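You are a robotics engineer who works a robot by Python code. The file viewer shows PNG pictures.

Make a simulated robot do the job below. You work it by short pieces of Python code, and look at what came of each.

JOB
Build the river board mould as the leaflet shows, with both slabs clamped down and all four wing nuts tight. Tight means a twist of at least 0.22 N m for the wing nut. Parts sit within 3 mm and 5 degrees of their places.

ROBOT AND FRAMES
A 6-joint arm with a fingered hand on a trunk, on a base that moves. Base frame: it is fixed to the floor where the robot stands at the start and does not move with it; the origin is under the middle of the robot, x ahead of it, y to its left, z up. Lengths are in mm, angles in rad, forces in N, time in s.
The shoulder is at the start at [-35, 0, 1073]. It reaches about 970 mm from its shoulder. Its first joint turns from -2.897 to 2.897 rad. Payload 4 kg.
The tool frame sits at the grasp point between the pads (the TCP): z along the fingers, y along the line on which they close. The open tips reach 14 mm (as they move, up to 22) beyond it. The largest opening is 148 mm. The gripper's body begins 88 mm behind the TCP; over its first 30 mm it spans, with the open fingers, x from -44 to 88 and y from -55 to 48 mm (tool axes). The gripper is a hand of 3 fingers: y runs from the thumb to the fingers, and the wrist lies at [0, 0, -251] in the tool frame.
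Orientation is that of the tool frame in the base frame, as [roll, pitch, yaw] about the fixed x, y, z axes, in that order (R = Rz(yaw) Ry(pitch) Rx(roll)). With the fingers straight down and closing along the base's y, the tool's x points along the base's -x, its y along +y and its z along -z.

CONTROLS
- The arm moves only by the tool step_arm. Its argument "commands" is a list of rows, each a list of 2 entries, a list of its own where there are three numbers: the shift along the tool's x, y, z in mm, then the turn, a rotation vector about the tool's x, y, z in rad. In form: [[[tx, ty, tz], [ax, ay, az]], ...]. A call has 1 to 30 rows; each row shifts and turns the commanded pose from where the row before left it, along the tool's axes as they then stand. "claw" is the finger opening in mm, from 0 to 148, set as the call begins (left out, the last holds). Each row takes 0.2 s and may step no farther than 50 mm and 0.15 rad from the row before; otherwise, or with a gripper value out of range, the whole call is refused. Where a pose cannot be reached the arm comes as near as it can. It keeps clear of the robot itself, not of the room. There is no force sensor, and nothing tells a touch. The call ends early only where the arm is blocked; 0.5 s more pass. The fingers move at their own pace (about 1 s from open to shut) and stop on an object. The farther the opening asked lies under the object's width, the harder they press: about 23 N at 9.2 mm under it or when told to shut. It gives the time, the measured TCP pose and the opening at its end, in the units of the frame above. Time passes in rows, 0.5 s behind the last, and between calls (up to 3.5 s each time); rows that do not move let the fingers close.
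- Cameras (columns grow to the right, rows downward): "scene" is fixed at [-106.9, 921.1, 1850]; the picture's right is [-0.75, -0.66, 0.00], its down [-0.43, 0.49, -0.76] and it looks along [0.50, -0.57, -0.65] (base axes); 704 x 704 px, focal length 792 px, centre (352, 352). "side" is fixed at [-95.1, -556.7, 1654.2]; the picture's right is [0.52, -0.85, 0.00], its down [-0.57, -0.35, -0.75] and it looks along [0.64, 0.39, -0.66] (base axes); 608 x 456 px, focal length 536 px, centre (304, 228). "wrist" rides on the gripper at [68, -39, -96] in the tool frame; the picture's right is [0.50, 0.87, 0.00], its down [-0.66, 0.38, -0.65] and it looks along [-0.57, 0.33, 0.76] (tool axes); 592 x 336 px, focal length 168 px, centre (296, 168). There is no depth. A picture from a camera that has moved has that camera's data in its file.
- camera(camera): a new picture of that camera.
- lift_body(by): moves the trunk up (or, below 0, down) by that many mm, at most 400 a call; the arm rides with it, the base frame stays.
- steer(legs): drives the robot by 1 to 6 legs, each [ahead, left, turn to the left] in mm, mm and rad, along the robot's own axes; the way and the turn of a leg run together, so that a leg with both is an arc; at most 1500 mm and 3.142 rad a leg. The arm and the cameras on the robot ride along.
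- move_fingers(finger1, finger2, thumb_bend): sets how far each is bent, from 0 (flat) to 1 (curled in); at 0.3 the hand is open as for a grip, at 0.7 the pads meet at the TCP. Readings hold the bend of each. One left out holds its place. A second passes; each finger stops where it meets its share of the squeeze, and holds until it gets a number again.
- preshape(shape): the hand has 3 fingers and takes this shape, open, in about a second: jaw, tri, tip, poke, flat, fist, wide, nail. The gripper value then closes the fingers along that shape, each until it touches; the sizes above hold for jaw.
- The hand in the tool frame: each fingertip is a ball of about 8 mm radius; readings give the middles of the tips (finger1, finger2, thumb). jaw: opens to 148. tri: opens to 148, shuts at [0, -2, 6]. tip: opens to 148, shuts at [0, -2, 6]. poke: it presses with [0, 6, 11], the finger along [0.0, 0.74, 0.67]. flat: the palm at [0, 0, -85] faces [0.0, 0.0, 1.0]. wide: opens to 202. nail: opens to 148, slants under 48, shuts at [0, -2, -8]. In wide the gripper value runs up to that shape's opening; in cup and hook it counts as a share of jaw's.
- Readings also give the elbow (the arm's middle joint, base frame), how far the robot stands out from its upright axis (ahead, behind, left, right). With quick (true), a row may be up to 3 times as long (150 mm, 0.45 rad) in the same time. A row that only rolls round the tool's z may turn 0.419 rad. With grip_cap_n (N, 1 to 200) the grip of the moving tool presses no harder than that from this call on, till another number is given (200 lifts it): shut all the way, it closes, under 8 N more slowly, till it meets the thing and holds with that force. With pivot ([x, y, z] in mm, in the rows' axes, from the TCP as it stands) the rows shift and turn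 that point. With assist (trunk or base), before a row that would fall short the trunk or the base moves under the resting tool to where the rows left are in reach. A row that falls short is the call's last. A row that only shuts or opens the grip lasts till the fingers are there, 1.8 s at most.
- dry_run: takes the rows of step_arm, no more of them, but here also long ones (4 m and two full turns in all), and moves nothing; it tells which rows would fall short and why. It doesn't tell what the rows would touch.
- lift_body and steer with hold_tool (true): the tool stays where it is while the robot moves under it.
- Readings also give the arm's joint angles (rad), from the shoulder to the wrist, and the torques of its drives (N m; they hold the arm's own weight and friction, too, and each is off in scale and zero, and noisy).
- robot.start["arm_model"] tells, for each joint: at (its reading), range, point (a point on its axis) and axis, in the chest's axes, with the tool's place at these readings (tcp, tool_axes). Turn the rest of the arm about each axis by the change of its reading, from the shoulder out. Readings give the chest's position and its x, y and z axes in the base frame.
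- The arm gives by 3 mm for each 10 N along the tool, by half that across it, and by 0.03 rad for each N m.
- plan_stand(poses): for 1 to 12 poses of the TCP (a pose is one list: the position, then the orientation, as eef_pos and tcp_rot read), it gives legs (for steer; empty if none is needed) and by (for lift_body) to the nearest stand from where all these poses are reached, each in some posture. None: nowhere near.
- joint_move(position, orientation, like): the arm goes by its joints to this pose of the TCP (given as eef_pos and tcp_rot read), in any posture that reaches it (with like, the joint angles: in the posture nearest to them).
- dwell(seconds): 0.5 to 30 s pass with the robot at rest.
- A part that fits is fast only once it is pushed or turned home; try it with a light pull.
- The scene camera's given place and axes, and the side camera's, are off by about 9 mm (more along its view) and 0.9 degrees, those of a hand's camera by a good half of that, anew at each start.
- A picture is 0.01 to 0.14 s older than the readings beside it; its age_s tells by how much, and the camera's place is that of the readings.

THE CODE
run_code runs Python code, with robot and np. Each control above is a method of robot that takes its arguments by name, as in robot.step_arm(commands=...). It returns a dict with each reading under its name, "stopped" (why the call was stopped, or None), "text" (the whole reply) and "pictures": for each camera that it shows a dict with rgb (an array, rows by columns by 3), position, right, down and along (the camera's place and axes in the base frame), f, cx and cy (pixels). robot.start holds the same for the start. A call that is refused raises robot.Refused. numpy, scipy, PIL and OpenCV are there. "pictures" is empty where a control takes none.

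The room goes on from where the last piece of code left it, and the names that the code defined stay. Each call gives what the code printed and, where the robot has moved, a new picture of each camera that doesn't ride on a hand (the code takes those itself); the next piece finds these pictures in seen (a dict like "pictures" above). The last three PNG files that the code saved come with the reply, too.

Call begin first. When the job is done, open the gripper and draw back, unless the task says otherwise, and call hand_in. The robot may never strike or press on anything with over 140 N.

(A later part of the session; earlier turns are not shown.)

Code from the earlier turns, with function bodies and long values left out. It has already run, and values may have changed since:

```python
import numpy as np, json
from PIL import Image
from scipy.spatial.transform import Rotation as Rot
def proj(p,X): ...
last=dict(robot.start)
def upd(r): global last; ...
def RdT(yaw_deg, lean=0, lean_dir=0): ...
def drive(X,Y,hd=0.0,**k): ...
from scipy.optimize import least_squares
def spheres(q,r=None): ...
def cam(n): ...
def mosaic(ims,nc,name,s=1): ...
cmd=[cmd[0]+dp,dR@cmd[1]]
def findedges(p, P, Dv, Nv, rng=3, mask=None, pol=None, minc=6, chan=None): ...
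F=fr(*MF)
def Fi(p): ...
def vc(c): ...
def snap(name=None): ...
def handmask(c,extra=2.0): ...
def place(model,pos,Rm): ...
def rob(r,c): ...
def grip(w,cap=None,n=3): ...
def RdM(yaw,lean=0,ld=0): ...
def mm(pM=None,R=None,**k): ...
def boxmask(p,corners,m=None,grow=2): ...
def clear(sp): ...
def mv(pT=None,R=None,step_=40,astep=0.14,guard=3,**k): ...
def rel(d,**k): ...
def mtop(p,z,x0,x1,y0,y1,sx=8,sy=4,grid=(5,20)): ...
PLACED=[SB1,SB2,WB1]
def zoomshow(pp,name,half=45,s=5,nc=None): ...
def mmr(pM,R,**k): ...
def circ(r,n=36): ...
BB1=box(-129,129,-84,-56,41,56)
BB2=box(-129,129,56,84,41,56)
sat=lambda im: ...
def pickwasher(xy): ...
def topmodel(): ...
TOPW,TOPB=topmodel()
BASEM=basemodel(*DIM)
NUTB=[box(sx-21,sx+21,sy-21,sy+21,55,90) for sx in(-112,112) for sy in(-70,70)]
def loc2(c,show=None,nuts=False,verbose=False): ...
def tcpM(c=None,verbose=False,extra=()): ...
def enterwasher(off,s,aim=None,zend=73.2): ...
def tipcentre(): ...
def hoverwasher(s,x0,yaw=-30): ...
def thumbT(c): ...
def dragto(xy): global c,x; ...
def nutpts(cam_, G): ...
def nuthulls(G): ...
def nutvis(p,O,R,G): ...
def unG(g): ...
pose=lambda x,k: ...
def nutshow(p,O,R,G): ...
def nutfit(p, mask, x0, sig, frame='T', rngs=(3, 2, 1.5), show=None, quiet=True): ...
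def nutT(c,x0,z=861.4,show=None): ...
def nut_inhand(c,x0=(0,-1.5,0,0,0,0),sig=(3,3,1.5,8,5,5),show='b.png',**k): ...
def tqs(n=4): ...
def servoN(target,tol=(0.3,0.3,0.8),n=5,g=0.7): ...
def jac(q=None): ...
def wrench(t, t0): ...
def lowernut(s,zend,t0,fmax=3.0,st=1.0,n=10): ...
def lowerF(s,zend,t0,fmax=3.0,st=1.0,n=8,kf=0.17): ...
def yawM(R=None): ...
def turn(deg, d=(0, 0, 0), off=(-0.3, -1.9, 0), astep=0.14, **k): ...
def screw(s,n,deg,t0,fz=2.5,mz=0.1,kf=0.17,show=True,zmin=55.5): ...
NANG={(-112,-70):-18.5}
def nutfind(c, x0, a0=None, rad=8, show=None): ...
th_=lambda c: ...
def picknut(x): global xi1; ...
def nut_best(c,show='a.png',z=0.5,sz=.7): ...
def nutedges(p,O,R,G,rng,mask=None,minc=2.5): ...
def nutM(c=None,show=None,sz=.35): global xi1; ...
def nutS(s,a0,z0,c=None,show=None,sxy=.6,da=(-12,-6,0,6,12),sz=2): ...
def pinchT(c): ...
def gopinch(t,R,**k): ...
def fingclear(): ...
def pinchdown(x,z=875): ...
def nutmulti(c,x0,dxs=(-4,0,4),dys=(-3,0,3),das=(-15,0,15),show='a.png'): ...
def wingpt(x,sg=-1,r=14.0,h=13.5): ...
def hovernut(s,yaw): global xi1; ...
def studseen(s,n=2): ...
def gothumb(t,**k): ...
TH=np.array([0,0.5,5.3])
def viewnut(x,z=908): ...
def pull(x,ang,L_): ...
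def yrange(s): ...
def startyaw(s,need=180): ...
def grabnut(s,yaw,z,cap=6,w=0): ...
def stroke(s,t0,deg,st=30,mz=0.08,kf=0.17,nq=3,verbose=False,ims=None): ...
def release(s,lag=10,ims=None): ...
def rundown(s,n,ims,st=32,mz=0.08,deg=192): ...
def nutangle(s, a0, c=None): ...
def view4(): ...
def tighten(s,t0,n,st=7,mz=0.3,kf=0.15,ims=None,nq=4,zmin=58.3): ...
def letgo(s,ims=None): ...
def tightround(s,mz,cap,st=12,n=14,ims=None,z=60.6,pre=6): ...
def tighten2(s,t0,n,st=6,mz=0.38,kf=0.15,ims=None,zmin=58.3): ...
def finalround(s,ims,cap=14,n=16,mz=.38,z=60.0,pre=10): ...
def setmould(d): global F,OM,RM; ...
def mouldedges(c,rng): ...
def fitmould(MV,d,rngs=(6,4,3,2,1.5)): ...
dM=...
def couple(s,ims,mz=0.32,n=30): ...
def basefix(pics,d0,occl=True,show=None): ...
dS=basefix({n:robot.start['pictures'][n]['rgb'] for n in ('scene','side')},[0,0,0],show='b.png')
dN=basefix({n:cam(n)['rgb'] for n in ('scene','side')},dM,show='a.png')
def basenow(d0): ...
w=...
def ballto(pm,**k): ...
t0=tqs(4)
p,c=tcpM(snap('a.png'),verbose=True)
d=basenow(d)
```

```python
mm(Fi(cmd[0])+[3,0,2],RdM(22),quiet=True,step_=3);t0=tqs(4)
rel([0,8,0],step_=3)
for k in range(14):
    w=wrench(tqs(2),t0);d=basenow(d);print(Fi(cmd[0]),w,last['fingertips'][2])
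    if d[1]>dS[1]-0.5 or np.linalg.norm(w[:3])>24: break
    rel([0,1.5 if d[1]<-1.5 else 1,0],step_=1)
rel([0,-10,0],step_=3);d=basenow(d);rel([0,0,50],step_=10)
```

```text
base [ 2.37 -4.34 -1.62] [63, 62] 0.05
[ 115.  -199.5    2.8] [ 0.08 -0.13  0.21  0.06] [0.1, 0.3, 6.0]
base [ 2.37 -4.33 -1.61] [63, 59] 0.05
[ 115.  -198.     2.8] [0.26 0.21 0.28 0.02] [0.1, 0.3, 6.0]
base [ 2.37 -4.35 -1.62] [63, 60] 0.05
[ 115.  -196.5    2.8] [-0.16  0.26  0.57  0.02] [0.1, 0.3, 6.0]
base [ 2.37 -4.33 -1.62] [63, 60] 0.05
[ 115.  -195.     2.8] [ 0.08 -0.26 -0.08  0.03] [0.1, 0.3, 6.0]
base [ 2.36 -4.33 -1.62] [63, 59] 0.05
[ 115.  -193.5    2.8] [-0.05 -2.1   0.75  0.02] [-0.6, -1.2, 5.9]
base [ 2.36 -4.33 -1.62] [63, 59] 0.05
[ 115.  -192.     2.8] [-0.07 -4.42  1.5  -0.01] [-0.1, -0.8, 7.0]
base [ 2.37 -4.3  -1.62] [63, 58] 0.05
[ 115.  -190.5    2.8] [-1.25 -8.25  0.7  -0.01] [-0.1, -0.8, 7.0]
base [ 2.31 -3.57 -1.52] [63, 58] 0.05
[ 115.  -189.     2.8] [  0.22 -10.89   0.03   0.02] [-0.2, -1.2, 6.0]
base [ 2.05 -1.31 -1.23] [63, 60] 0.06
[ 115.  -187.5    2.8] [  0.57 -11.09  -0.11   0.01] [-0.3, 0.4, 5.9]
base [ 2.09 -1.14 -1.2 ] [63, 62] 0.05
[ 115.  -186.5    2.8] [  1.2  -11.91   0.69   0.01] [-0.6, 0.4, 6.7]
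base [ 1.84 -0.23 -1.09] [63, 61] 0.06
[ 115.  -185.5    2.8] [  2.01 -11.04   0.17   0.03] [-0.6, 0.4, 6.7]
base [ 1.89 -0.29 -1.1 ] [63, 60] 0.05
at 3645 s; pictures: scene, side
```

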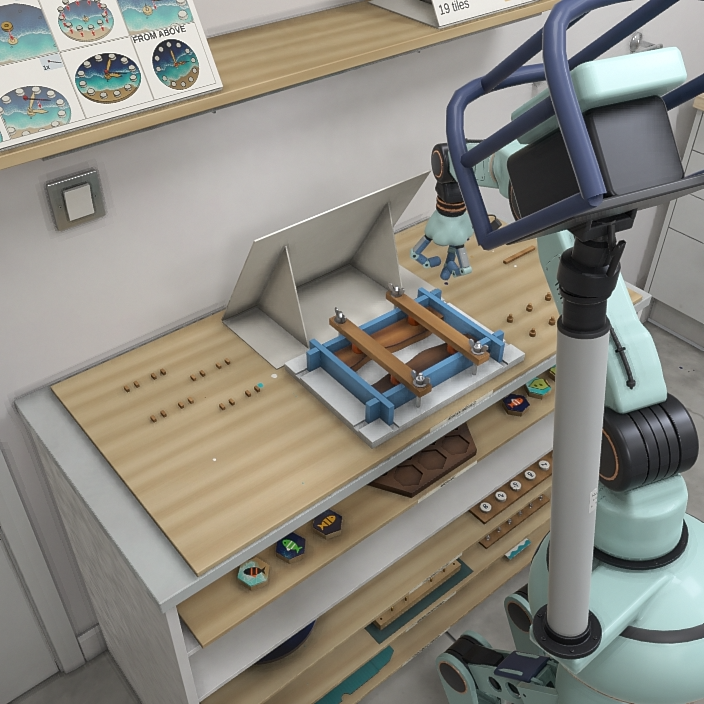

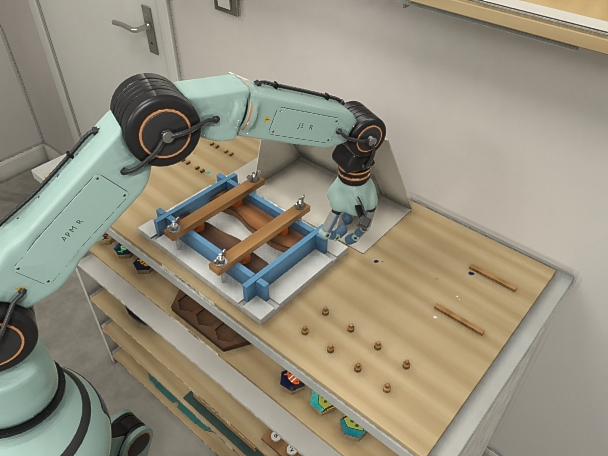

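```python
rel([-20,0,70],step_=15);dM2=dM+(d-dN);setmould(dM2)
mm([60,-100,150],RdM(30,10,0),quiet=True);mm([60,150,150],quiet=True);ballto([120,183,90],step_=15);ballto([147,183,45],step_=8)
p,c=tcpM(verbose=True);b=Fi(c['v'][0]+c['v'][1]@TH);t0=tqs(4);rel([147-b[0],183-b[1],-30],step_=6);print(wrench(tqs(2),t0))
p,c=tcpM(verbose=True);b=Fi(c['v'][0]+c['v'][1]@TH);rel([0,0,-2.5-b[2]],step_=3)
p,c=tcpM(snap('a.png'),verbose=True);print(Fi(c['v'][0]+c['v'][1]@TH),wrench(tqs(3),t0),clear(spheres(np.array(last['joint angles']))))
```

```text
loc2 [-1.54 -0.63  0.18 -1.95 -1.78 -1.88] [0, 33, 23] med 0.169 tcp [149.97 180.33  49.56]
[ 0.56  0.03 -0.35  0.03]
loc2 [-1.55 -0.12  0.07 -0.93 -0.4  -1.21] [0, 29, 15] med 0.111 tcp [146.32 182.94  18.81]
loc2 [-0.43  0.66 -0.42  2.01  4.54 -1.12] [0, 18, 14] med 0.112 tcp [146.61 182.97   2.4 ]
[147.28 183.41  -2.86] [ 0.62 -0.03  0.4   0.01] {'card': (21, 'hand-251'), 'wall': (190, 'hand-55'), 'shelf': (175, 'fore')}
at 3659 s; pictures: scene, side, a.png
```

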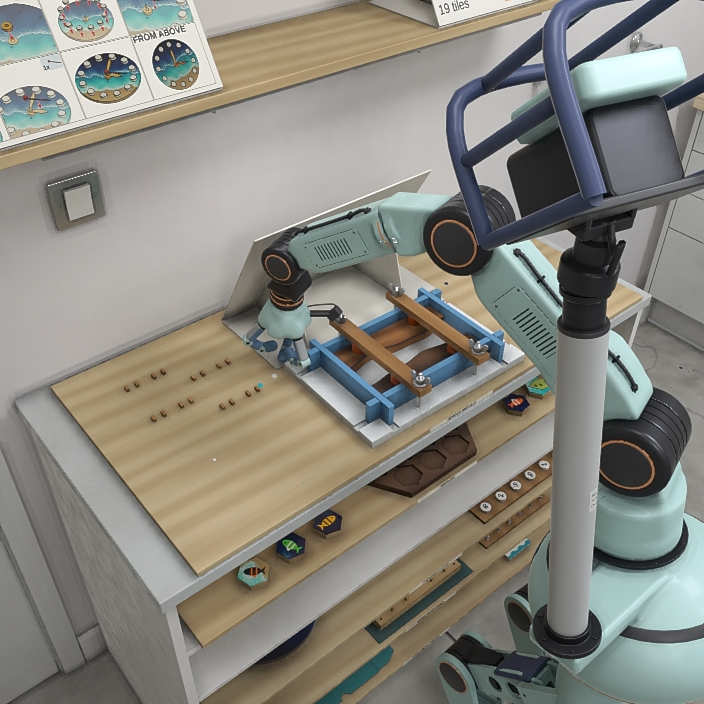

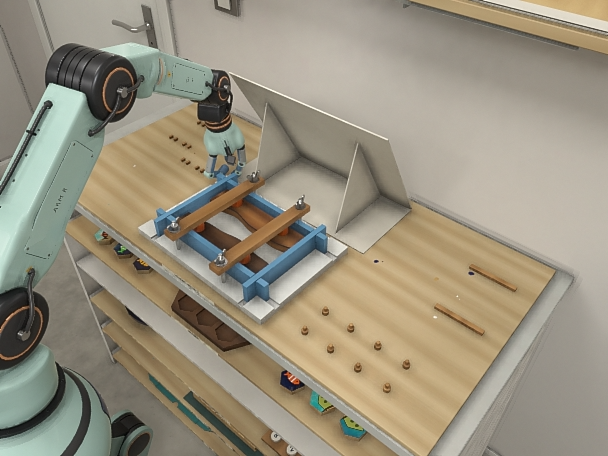

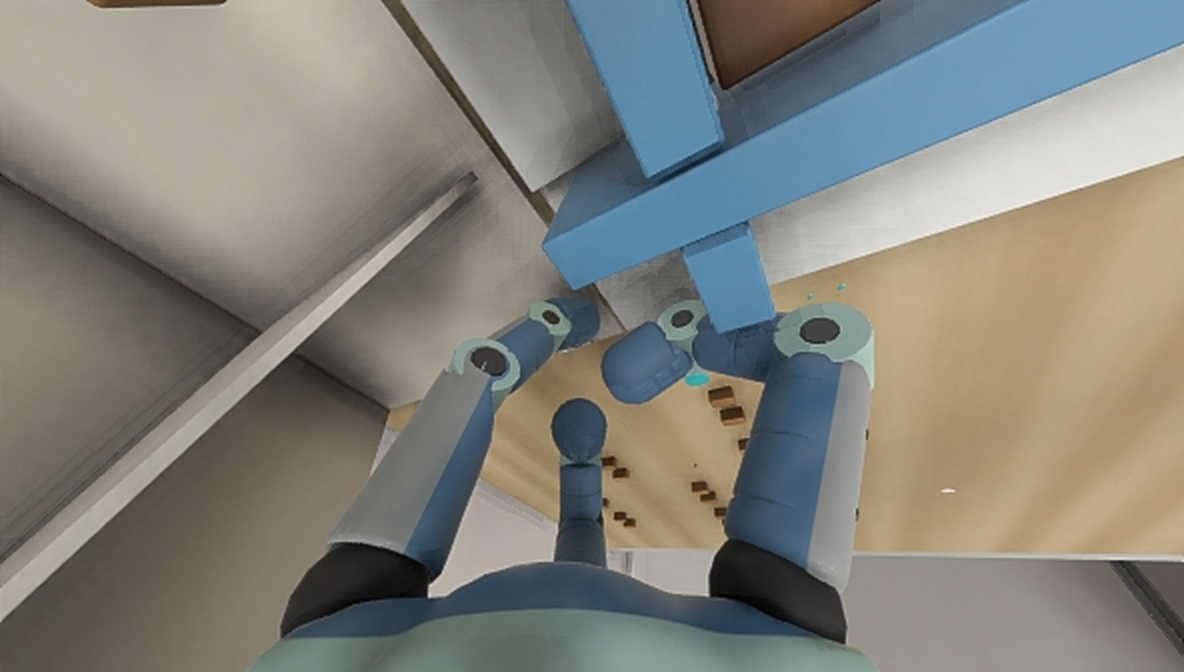

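```python
t0=tqs(4);rel([-7,0,-0.7],step_=3)
for k in range(14):
    w=wrench(tqs(2),t0);d=basenow(d);print(Fi(cmd[0]),w,last['fingertips'][2])
    if d[0]<dS[0]-0.3 or d[2]>-0.15 or np.linalg.norm(w[:3])>20: break
    rel([-1.3,0,0],step_=1)
rel([9,0,0.5],step_=3);rel([0,0,50],step_=8);rel([-40,0,90],step_=15);d=basenow(d);print('from start',d-dS)
```

```text
base [ 1.84 -0.31 -1.09] [63, 63] 0.05
[135.67 184.8    3.51] [ 0.28 -0.26  3.08  0.02] [-1.0, 0.5, 6.3]
base [ 1.85 -0.31 -1.09] [61, 63] 0.05
[134.37 184.8    3.51] [-0.21  0.5   2.6  -0.02] [0.3, 0.2, 6.2]
base [ 1.84 -0.31 -1.09] [61, 63] 0.05
[133.07 184.8    3.51] [-0.39 -0.31  3.14  0.04] [0.3, 0.2, 6.2]
base [ 1.85 -0.31 -1.09] [61, 63] 0.06
[131.77 184.8    3.51] [ 0.45  0.39  1.33 -0.05] [0.3, 0.2, 6.2]
base [ 1.84 -0.31 -1.09] [60, 63] 0.06
[130.47 184.8    3.51] [3.51 1.09 2.99 0.02] [-0.4, -0.8, 6.1]
base [ 1.82 -0.31 -1.09] [60, 63] 0.05
[129.17 184.8    3.51] [4.12 0.74 3.48 0.02] [-0.4, -0.8, 6.1]
base [ 1.79 -0.31 -1.08] [60, 63] 0.05
[127.87 184.8    3.51] [8.14 1.6  1.98 0.01] [-0.1, 0.2, 6.1]
base [ 0.33 -0.56 -0.76] [60, 63] 0.06
[126.57 184.8    3.51] [ 9.2   1.21  1.46 -0.02] [-0.1, 0.2, 6.1]
base [-0.12 -0.68 -0.66] [61, 63] 0.06
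[125.27 184.8    3.51] [8.66 1.35 1.9  0.04] [-0.1, 0.2, 6.1]
base [-0.97 -0.9  -0.47] [61, 63] 0.05
[123.97 184.8    3.51] [8.25 1.71 1.97 0.01] [-0.1, 0.2, 6.1]
base [-1.02 -0.91 -0.47] [63, 63] 0.05
from start [-0.91 -0.9  -0.47]
at 3677 s; pictures: scene, side
```

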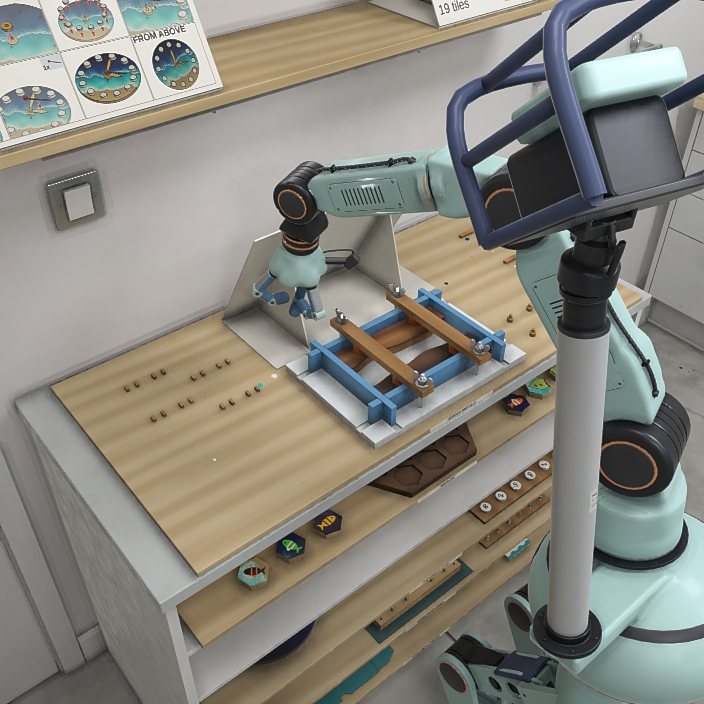

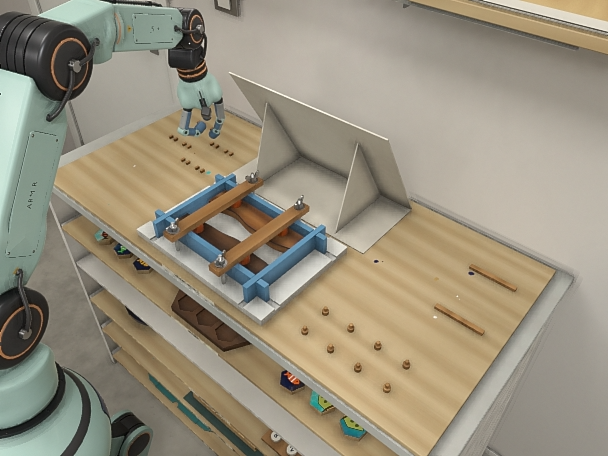

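```python
setmould(dM+(d-dN));upd(robot.preshape(shape='jaw'));grip(120,200,n=4)
IV=[]
for pm,yw in (([0,40,150],-30),([-60,0,130],-30),([50,0,120],-30),([0,30,115],-120),([0,-30,115],60),([0,130,115],-120),([0,-130,115],60),([20,0,120],-210),([0,-20,115],-120),([0,20,115],60)):
    if yw==-210: pm=[-20,0,130]
    mmr(pm,RdM(yw),quiet=True);IV.append(snap())
dF,E=fitmould(IV,dM+(d-dN),rngs=(3,2,1.5))
for c in IV: loc2(c,nuts=True)
# each part's shift against the base, from all the views
def partfit(M,masks,name):
    P,D_,N=M;Es=[]
    for c in IV:
        p=vc(c);m=handmask(c)
        for b_ in masks: m=boxmask(p,F(b_),m,grow=2)
        i,uv,n=findedges(p,*place(M,OM,RM),2.5,m,minc=5);Es.append((p,P[i],uv,n))
    c0=P.mean(0)
    f=lambda x:np.r_[np.concatenate([rob(np.sum((proj(p,F((Q-c0)@Rot.from_rotvec(np.radians(x[3:])).as_matrix().T+c0+x[:3]))-uv)*n,1)/.3,1.5) for p,Q,uv,n in Es if len(Q)]),x/[2,2,2,2,2,2]]
    r=least_squares(f,np.zeros(6));print(name,'shift',r.x[:3],'turn',r.x[3:],sum(len(e[1]) for e in Es),round(np.median(abs(r.fun))*.3,2))
sel=lambda M,k:tuple(a[k] for a in M[:3])
partfit(BASEM[:3],list(NUTB)+[BB1,BB2]+list(PLACED),'base')
P=TOPB[0]
for sg in (1,-1): partfit(sel(TOPB,P[:,1]*sg>0),NUTB,'bar y%+d'%sg)
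P=TOPW[0];lw=np.abs(TOPW[1][:,1])>.9
for sg in (1,-1):
    partfit(sel(TOPW,lw&(P[:,0]*sg>0)&(abs(P[:,0])<100)),list(NUTB)+[BB1,BB2],'long wall x%+d'%sg);partfit(sel(TOPW,~lw&(P[:,1]*sg>0)&(abs(P[:,1])<150)),list(NUTB)+[BB1,BB2],'short wall y%+d'%sg)
mosaic([c['rgb'] for c in IV[:9]],3,'a.png')
```

```text
grip 117.6 [[57.4, 34.0, 6.1], [-59.7, 33.9, 6.5], [0.4, -69.0, 6.0]] 
[-0.95 -1.09 -0.6 ] 2806 0.3187393970788666 2523
base shift [ 0.09  0.09 -0.09] turn [-0.   -0.01  0.06] 292 0.13
bar y+1 shift [-0.25 -0.18 -0.49] turn [ 0.88  0.   -0.27] 505 0.13
bar y-1 shift [-0.47  0.23 -0.5 ] turn [-0.77  0.11 -0.19] 495 0.12
long wall x+1 shift [0.05 0.12 0.37] turn [ 0.08 -1.5   0.05] 406 0.14
short wall y+1 shift [0.05 0.01 0.06] turn [ 1.06 -0.02  0.05] 333 0.1
long wall x-1 shift [-0.12 -0.45  0.33] turn [ 0.05 -0.13  0.02] 412 0.16
short wall y-1 shift [ 0.13 -0.12  0.1 ] turn [0.14 0.05 0.04] 326 0.09
at 3720 s; pictures: scene, side, a.png
```

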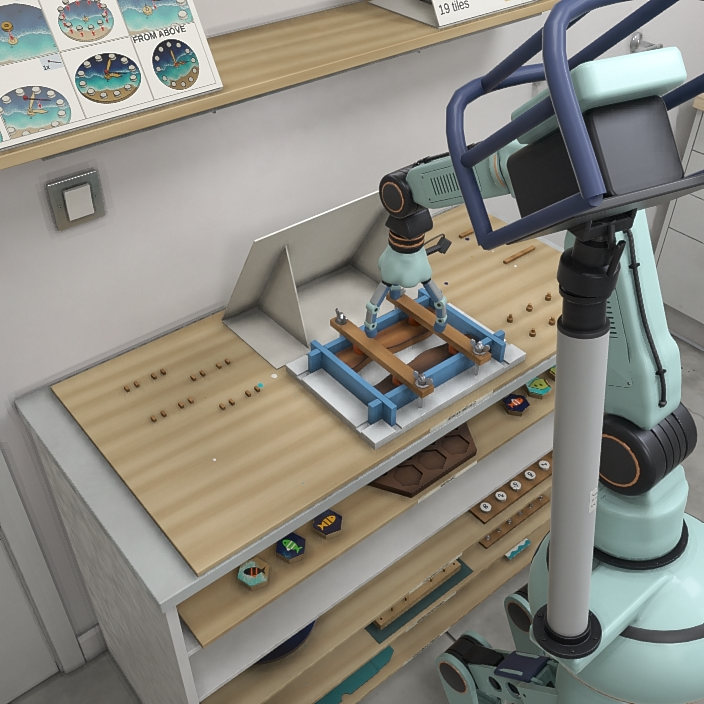

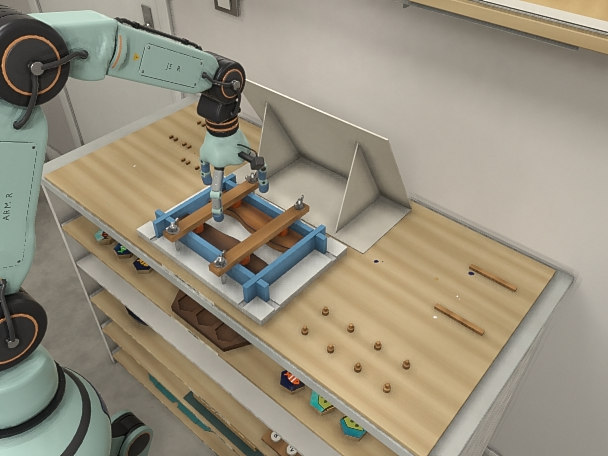

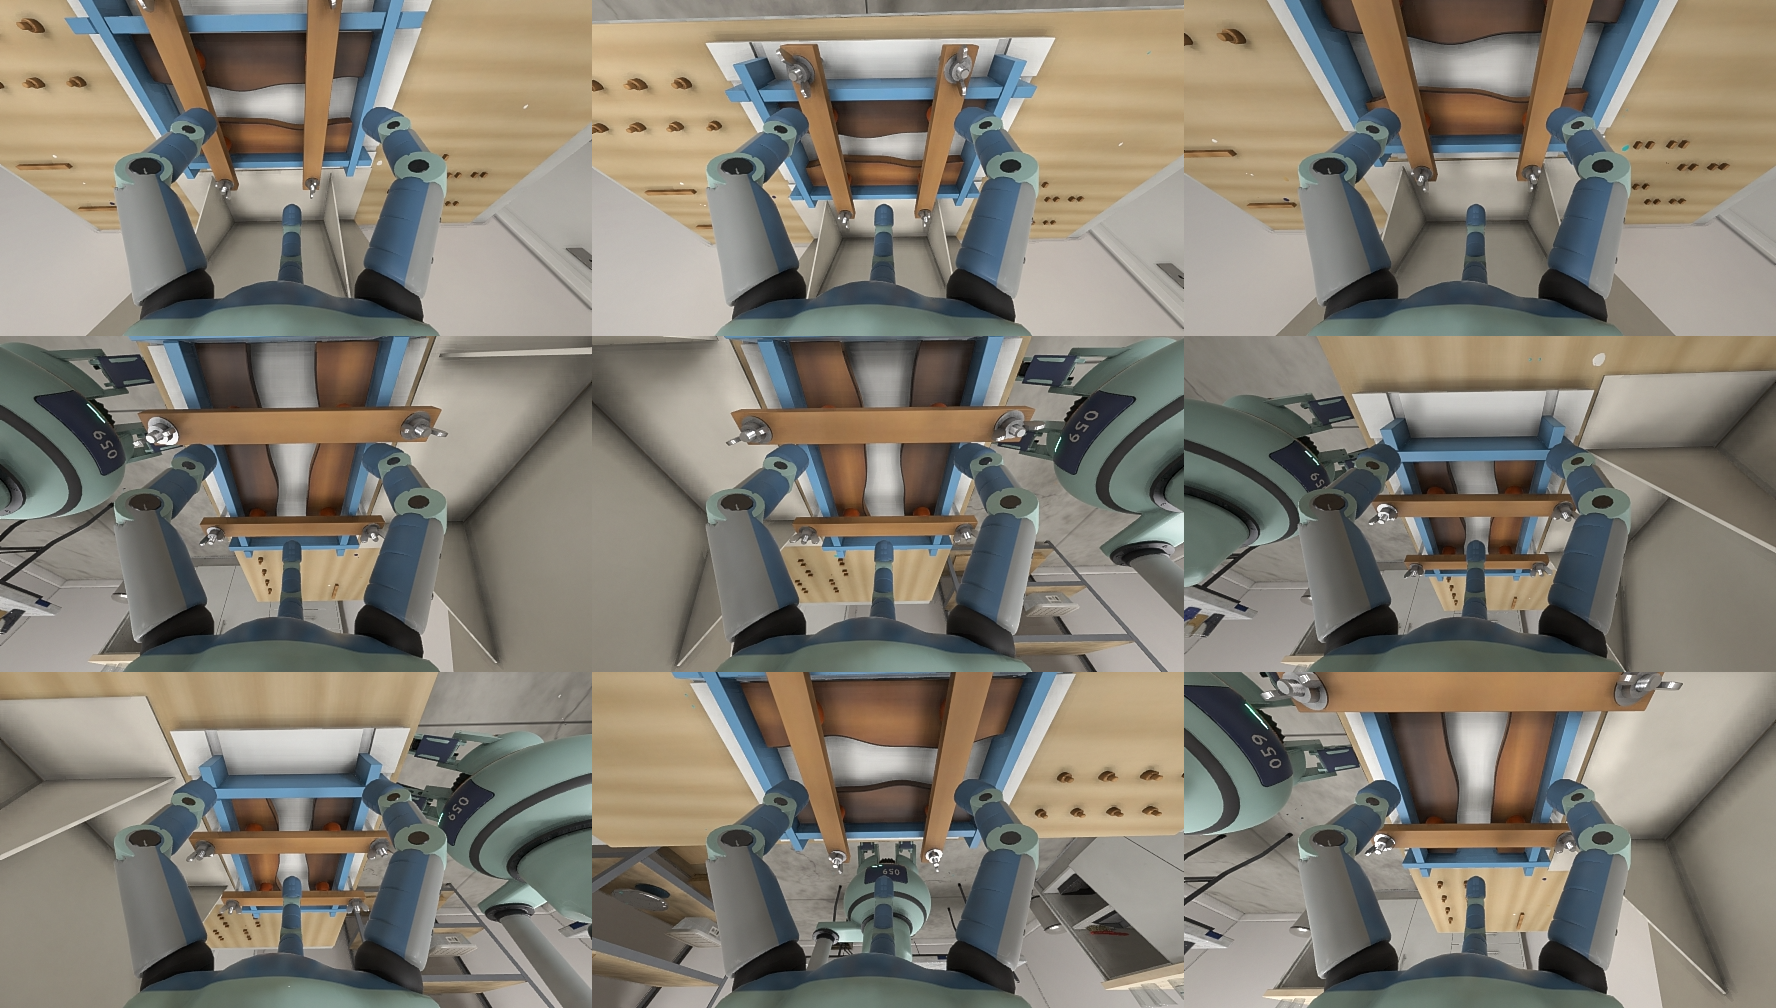

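```python
pp=[]
for (px,py) in ((-55,70),(55,70),(-55,-70),(55,-70)):
    vs=[]
    for c in IV:
        p=vc(c);m=handmask(c)
        for b_ in [BB1,BB2]+list(PLACED[2:6]):
            m=boxmask(p,F(b_),m,grow=1)
        Pc=circ(13,48)[0]+[px,py,20.3];cp=Fi(p['position']);front=((Pc-[px,py,20.3])@(cp-[px,py,20.3]))>0
        uv=proj(p,F(Pc)).astype(int);ok=(uv[:,0]>4)&(uv[:,0]<588)&(uv[:,1]>4)&(uv[:,1]<332)&front;ok[ok]&=~m[uv[ok,1],uv[ok,0]]
        if ok.sum()>4: vs.append((p,m,Pc[ok],circ(13,48)[1][ok],circ(13,48)[2][ok]))
    red=lambda im:im[...,0]-im[...,1]*1.5
    Es=[(p,)+(lambda r:(P[r[0]],r[1],r[2]))(findedges(p,F(P),D_@RM.T,N@RM.T,3,m,minc=2.5,chan=red)) for p,m,P,D_,N in vs]
    f=lambda x:np.r_[np.concatenate([rob(np.sum((proj(p,F(P+[x[0],x[1],0]))-uv)*n,1)/.3,1.5) for p,P,uv,n in Es if len(P)]),x/4]
    r=least_squares(f,[0,0]);print('pad',px,py,'off',r.x,[len(e[1]) for e in Es])
    for v in sorted(vs,key=lambda v:-len(v[2]))[:3]: pp.append((v[0],F(v[2])))
zoomshow(pp,'a.png',half=28,s=5,nc=6)
mosaic([mtop(vc(IV[k]),20,-100,100,-150,150,sx=3,sy=3,grid=(20,130)) for k in (3,4,7,2)],2,'b.png')
```

```text
pad -55 70 off [-1.81 -0.23] [1, 7, 23, 20, 24, 6, 20]
pad 55 70 off [0.45 0.7 ] [8, 7, 23, 21, 24, 11, 19]
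pad -55 -70 off [-0.61 -0.59] [16, 6, 23, 7, 24, 21, 8, 19]
pad 55 -70 off [ 0.38 -0.15] [11, 2, 8, 24, 0, 24, 20, 9, 20]
at 3720 s; pictures: a.png, b.png
```

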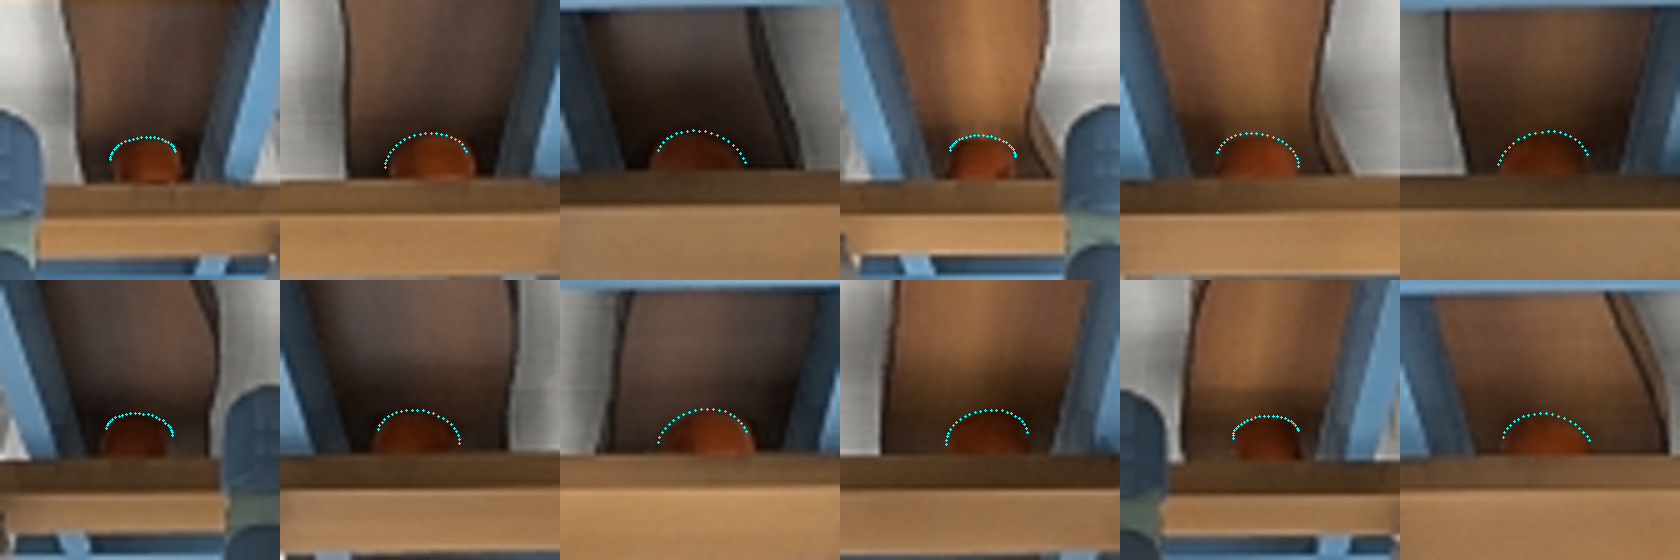

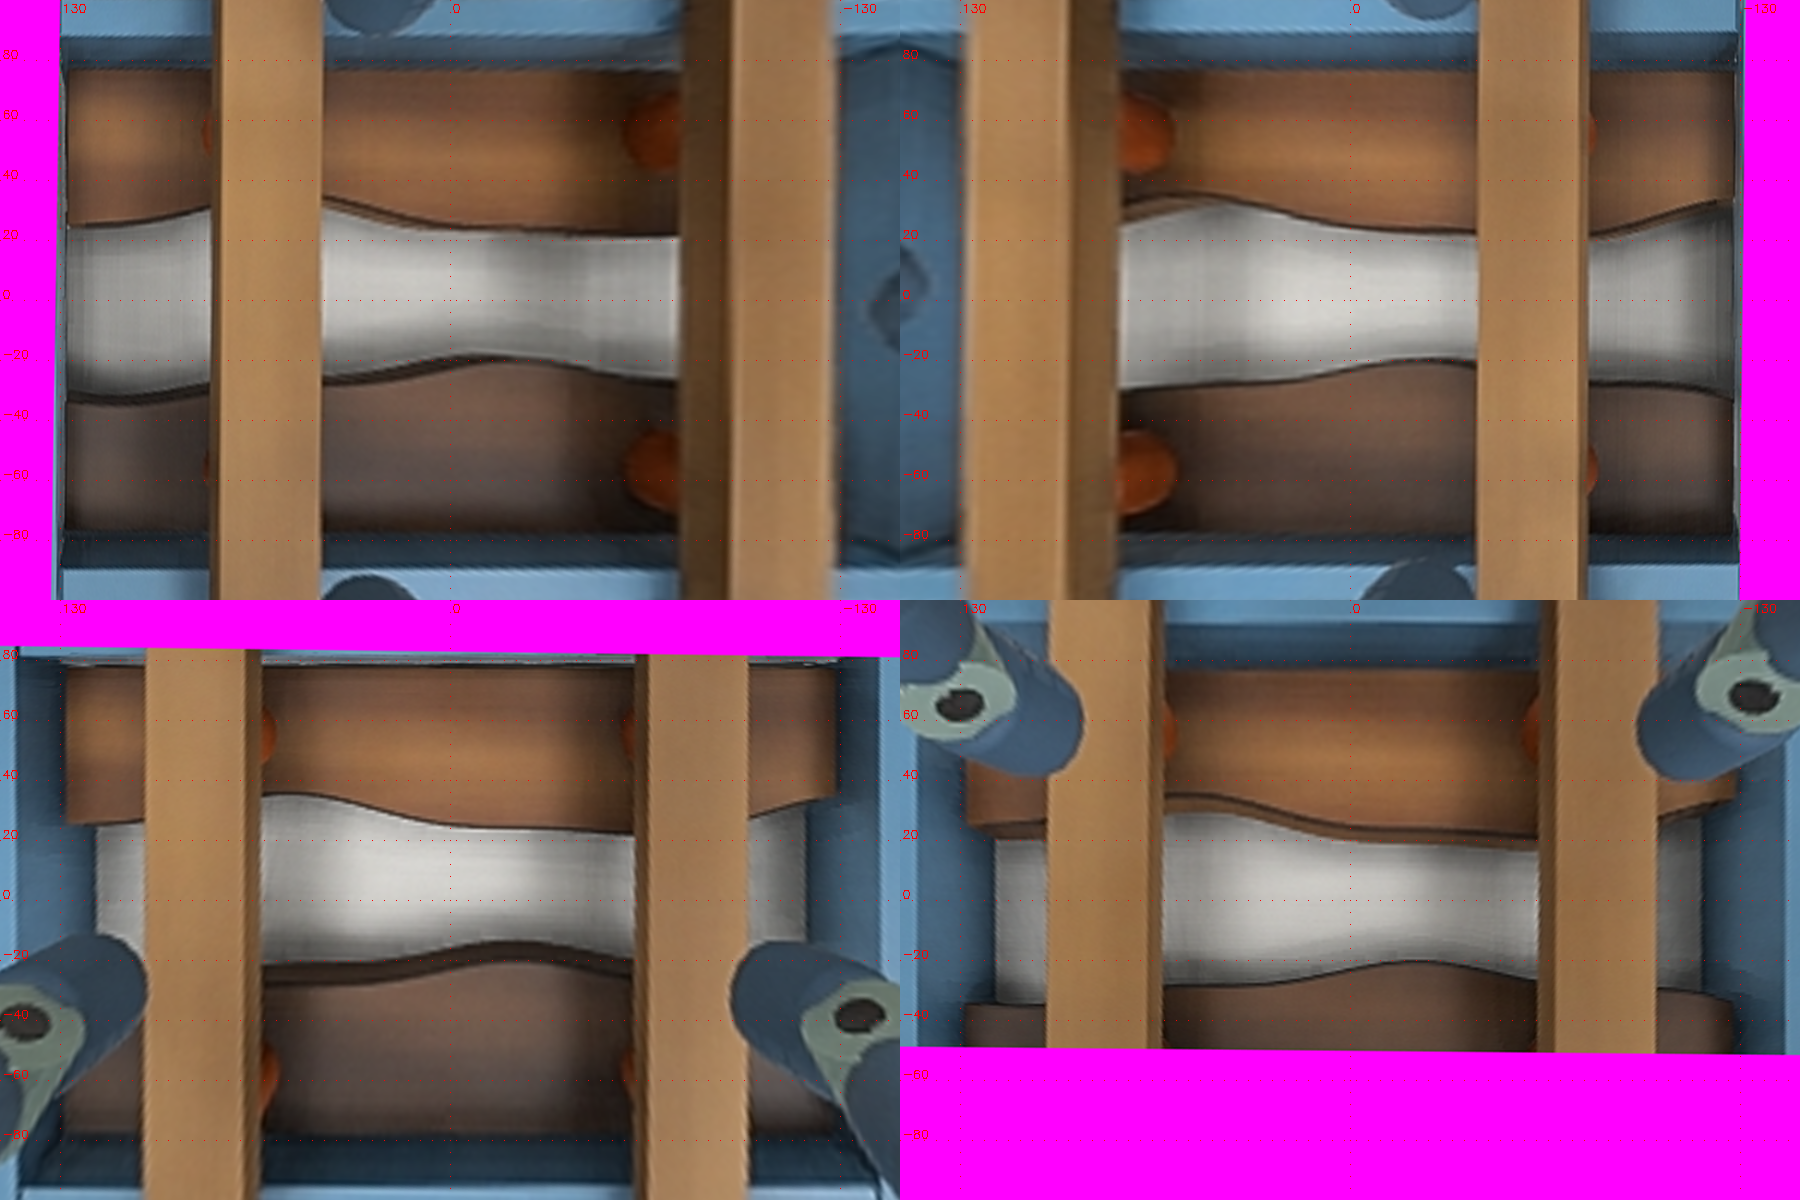

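```python
ims=[]
for s,k in (((-112,70),3),((112,70),3),((-112,-70),4),((112,-70),4)):
    x,_=nutS(s,NANG[s],57.3,c=IV[k],da=(-4,0,4));print(s,'was',round(NANG[s],1),'now',x[:4],nutfit.q);ims.append(view4())
mosaic(ims,4,'b.png')
mm([-60,0,190],RdM(0),quiet=True);mv([430,60,1120],RdT(-10),quiet=True);grip(140,200,n=3)
x_,y_,h_=last['robot x, y, heading'];drive(-20,90)
a=np.hstack([robot.start['pictures']['scene']['rgb'],cam('scene')['rgb']]);Image.fromarray(a).save('a.png')
print('base from start',basenow(d)-dS)
```

```text
(-112, 70) was 14.4 now [-111.69   69.74   56.65   14.75] (51, 0.19, 39)
(112, 70) was -7.0 now [111.1   70.84  56.8   -6.83] (45, 0.16, 34)
(-112, -70) was 17.3 now [-111.63  -70.28   56.28   17.62] (59, 0.16, 48)
(112, -70) was 15.4 now [111.24 -69.99  57.82  15.74] (41, 0.2, 32)
grip 139.1 [[67.6, 39.2, 5.7], [-68.4, 38.9, 6.0], [-0.6, -78.2, 5.3]] 
base [-24.043, 93.56, 0.012] None
t 3726.2 T [ 298.5   60.1 1116.4] z-axis [-0.003, 0.002, -1.0] yaw -10.9 w 139.2 q [0.117, -0.236, 0.0, 1.901, 0.024, 1.299, -1.491] stopped None
base [-1.05 -0.91 -0.45] [63, 59] 0.05
base from start [-0.94 -0.9  -0.45]
at 3726 s; pictures: scene, side, w.png, b.png, a.png
```

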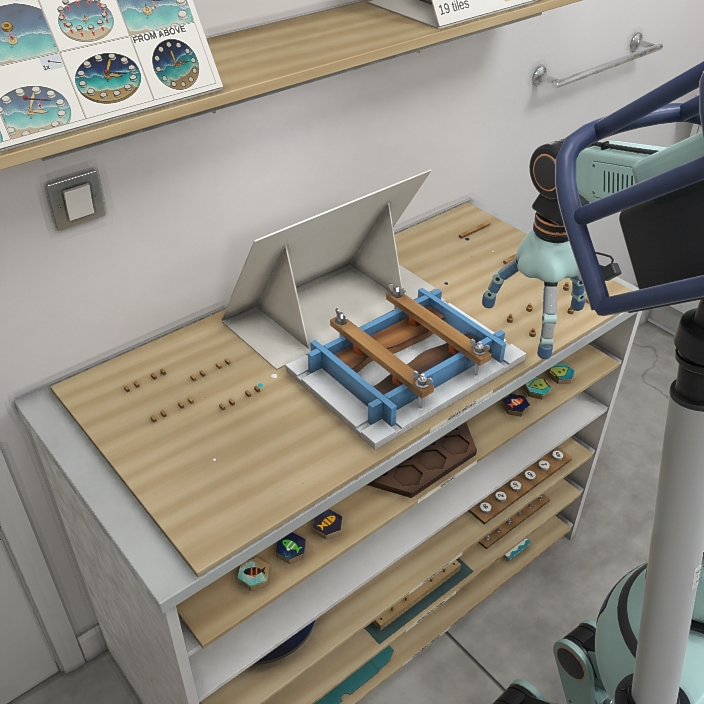

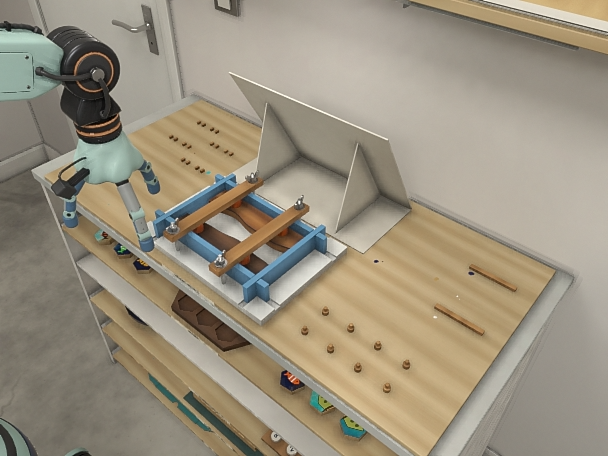

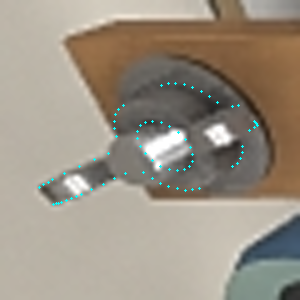

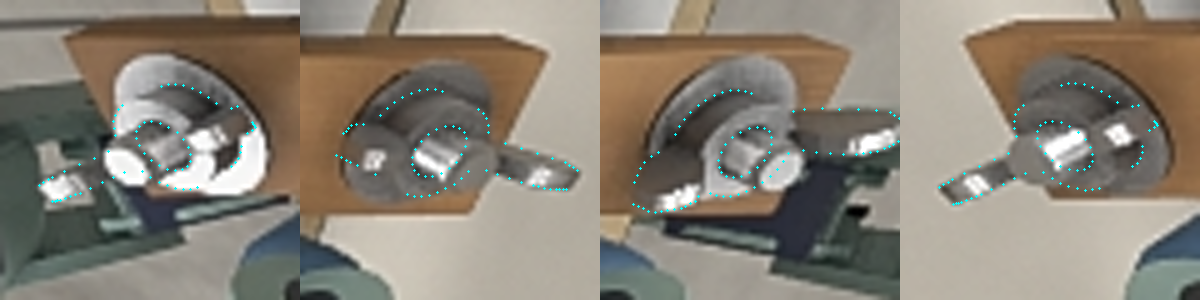

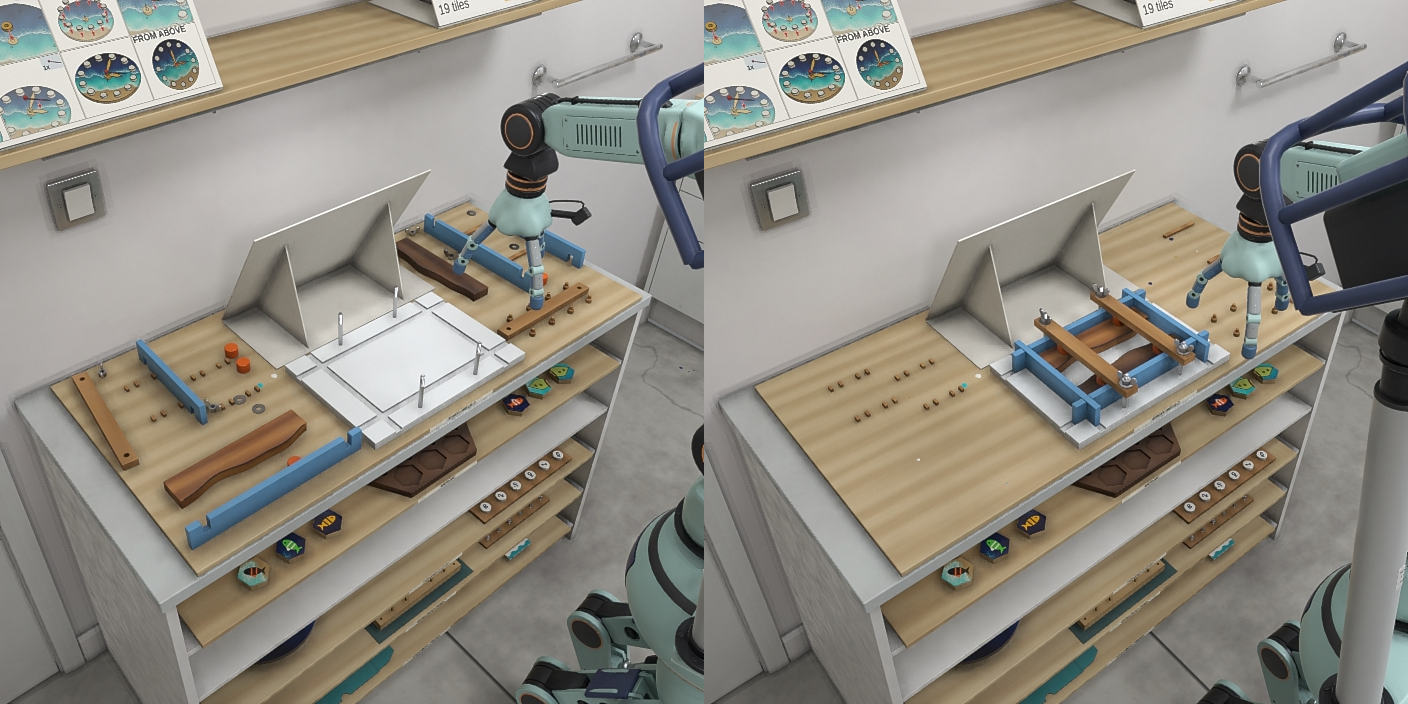

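Request:
hand_in()

```text
Handed in.
```

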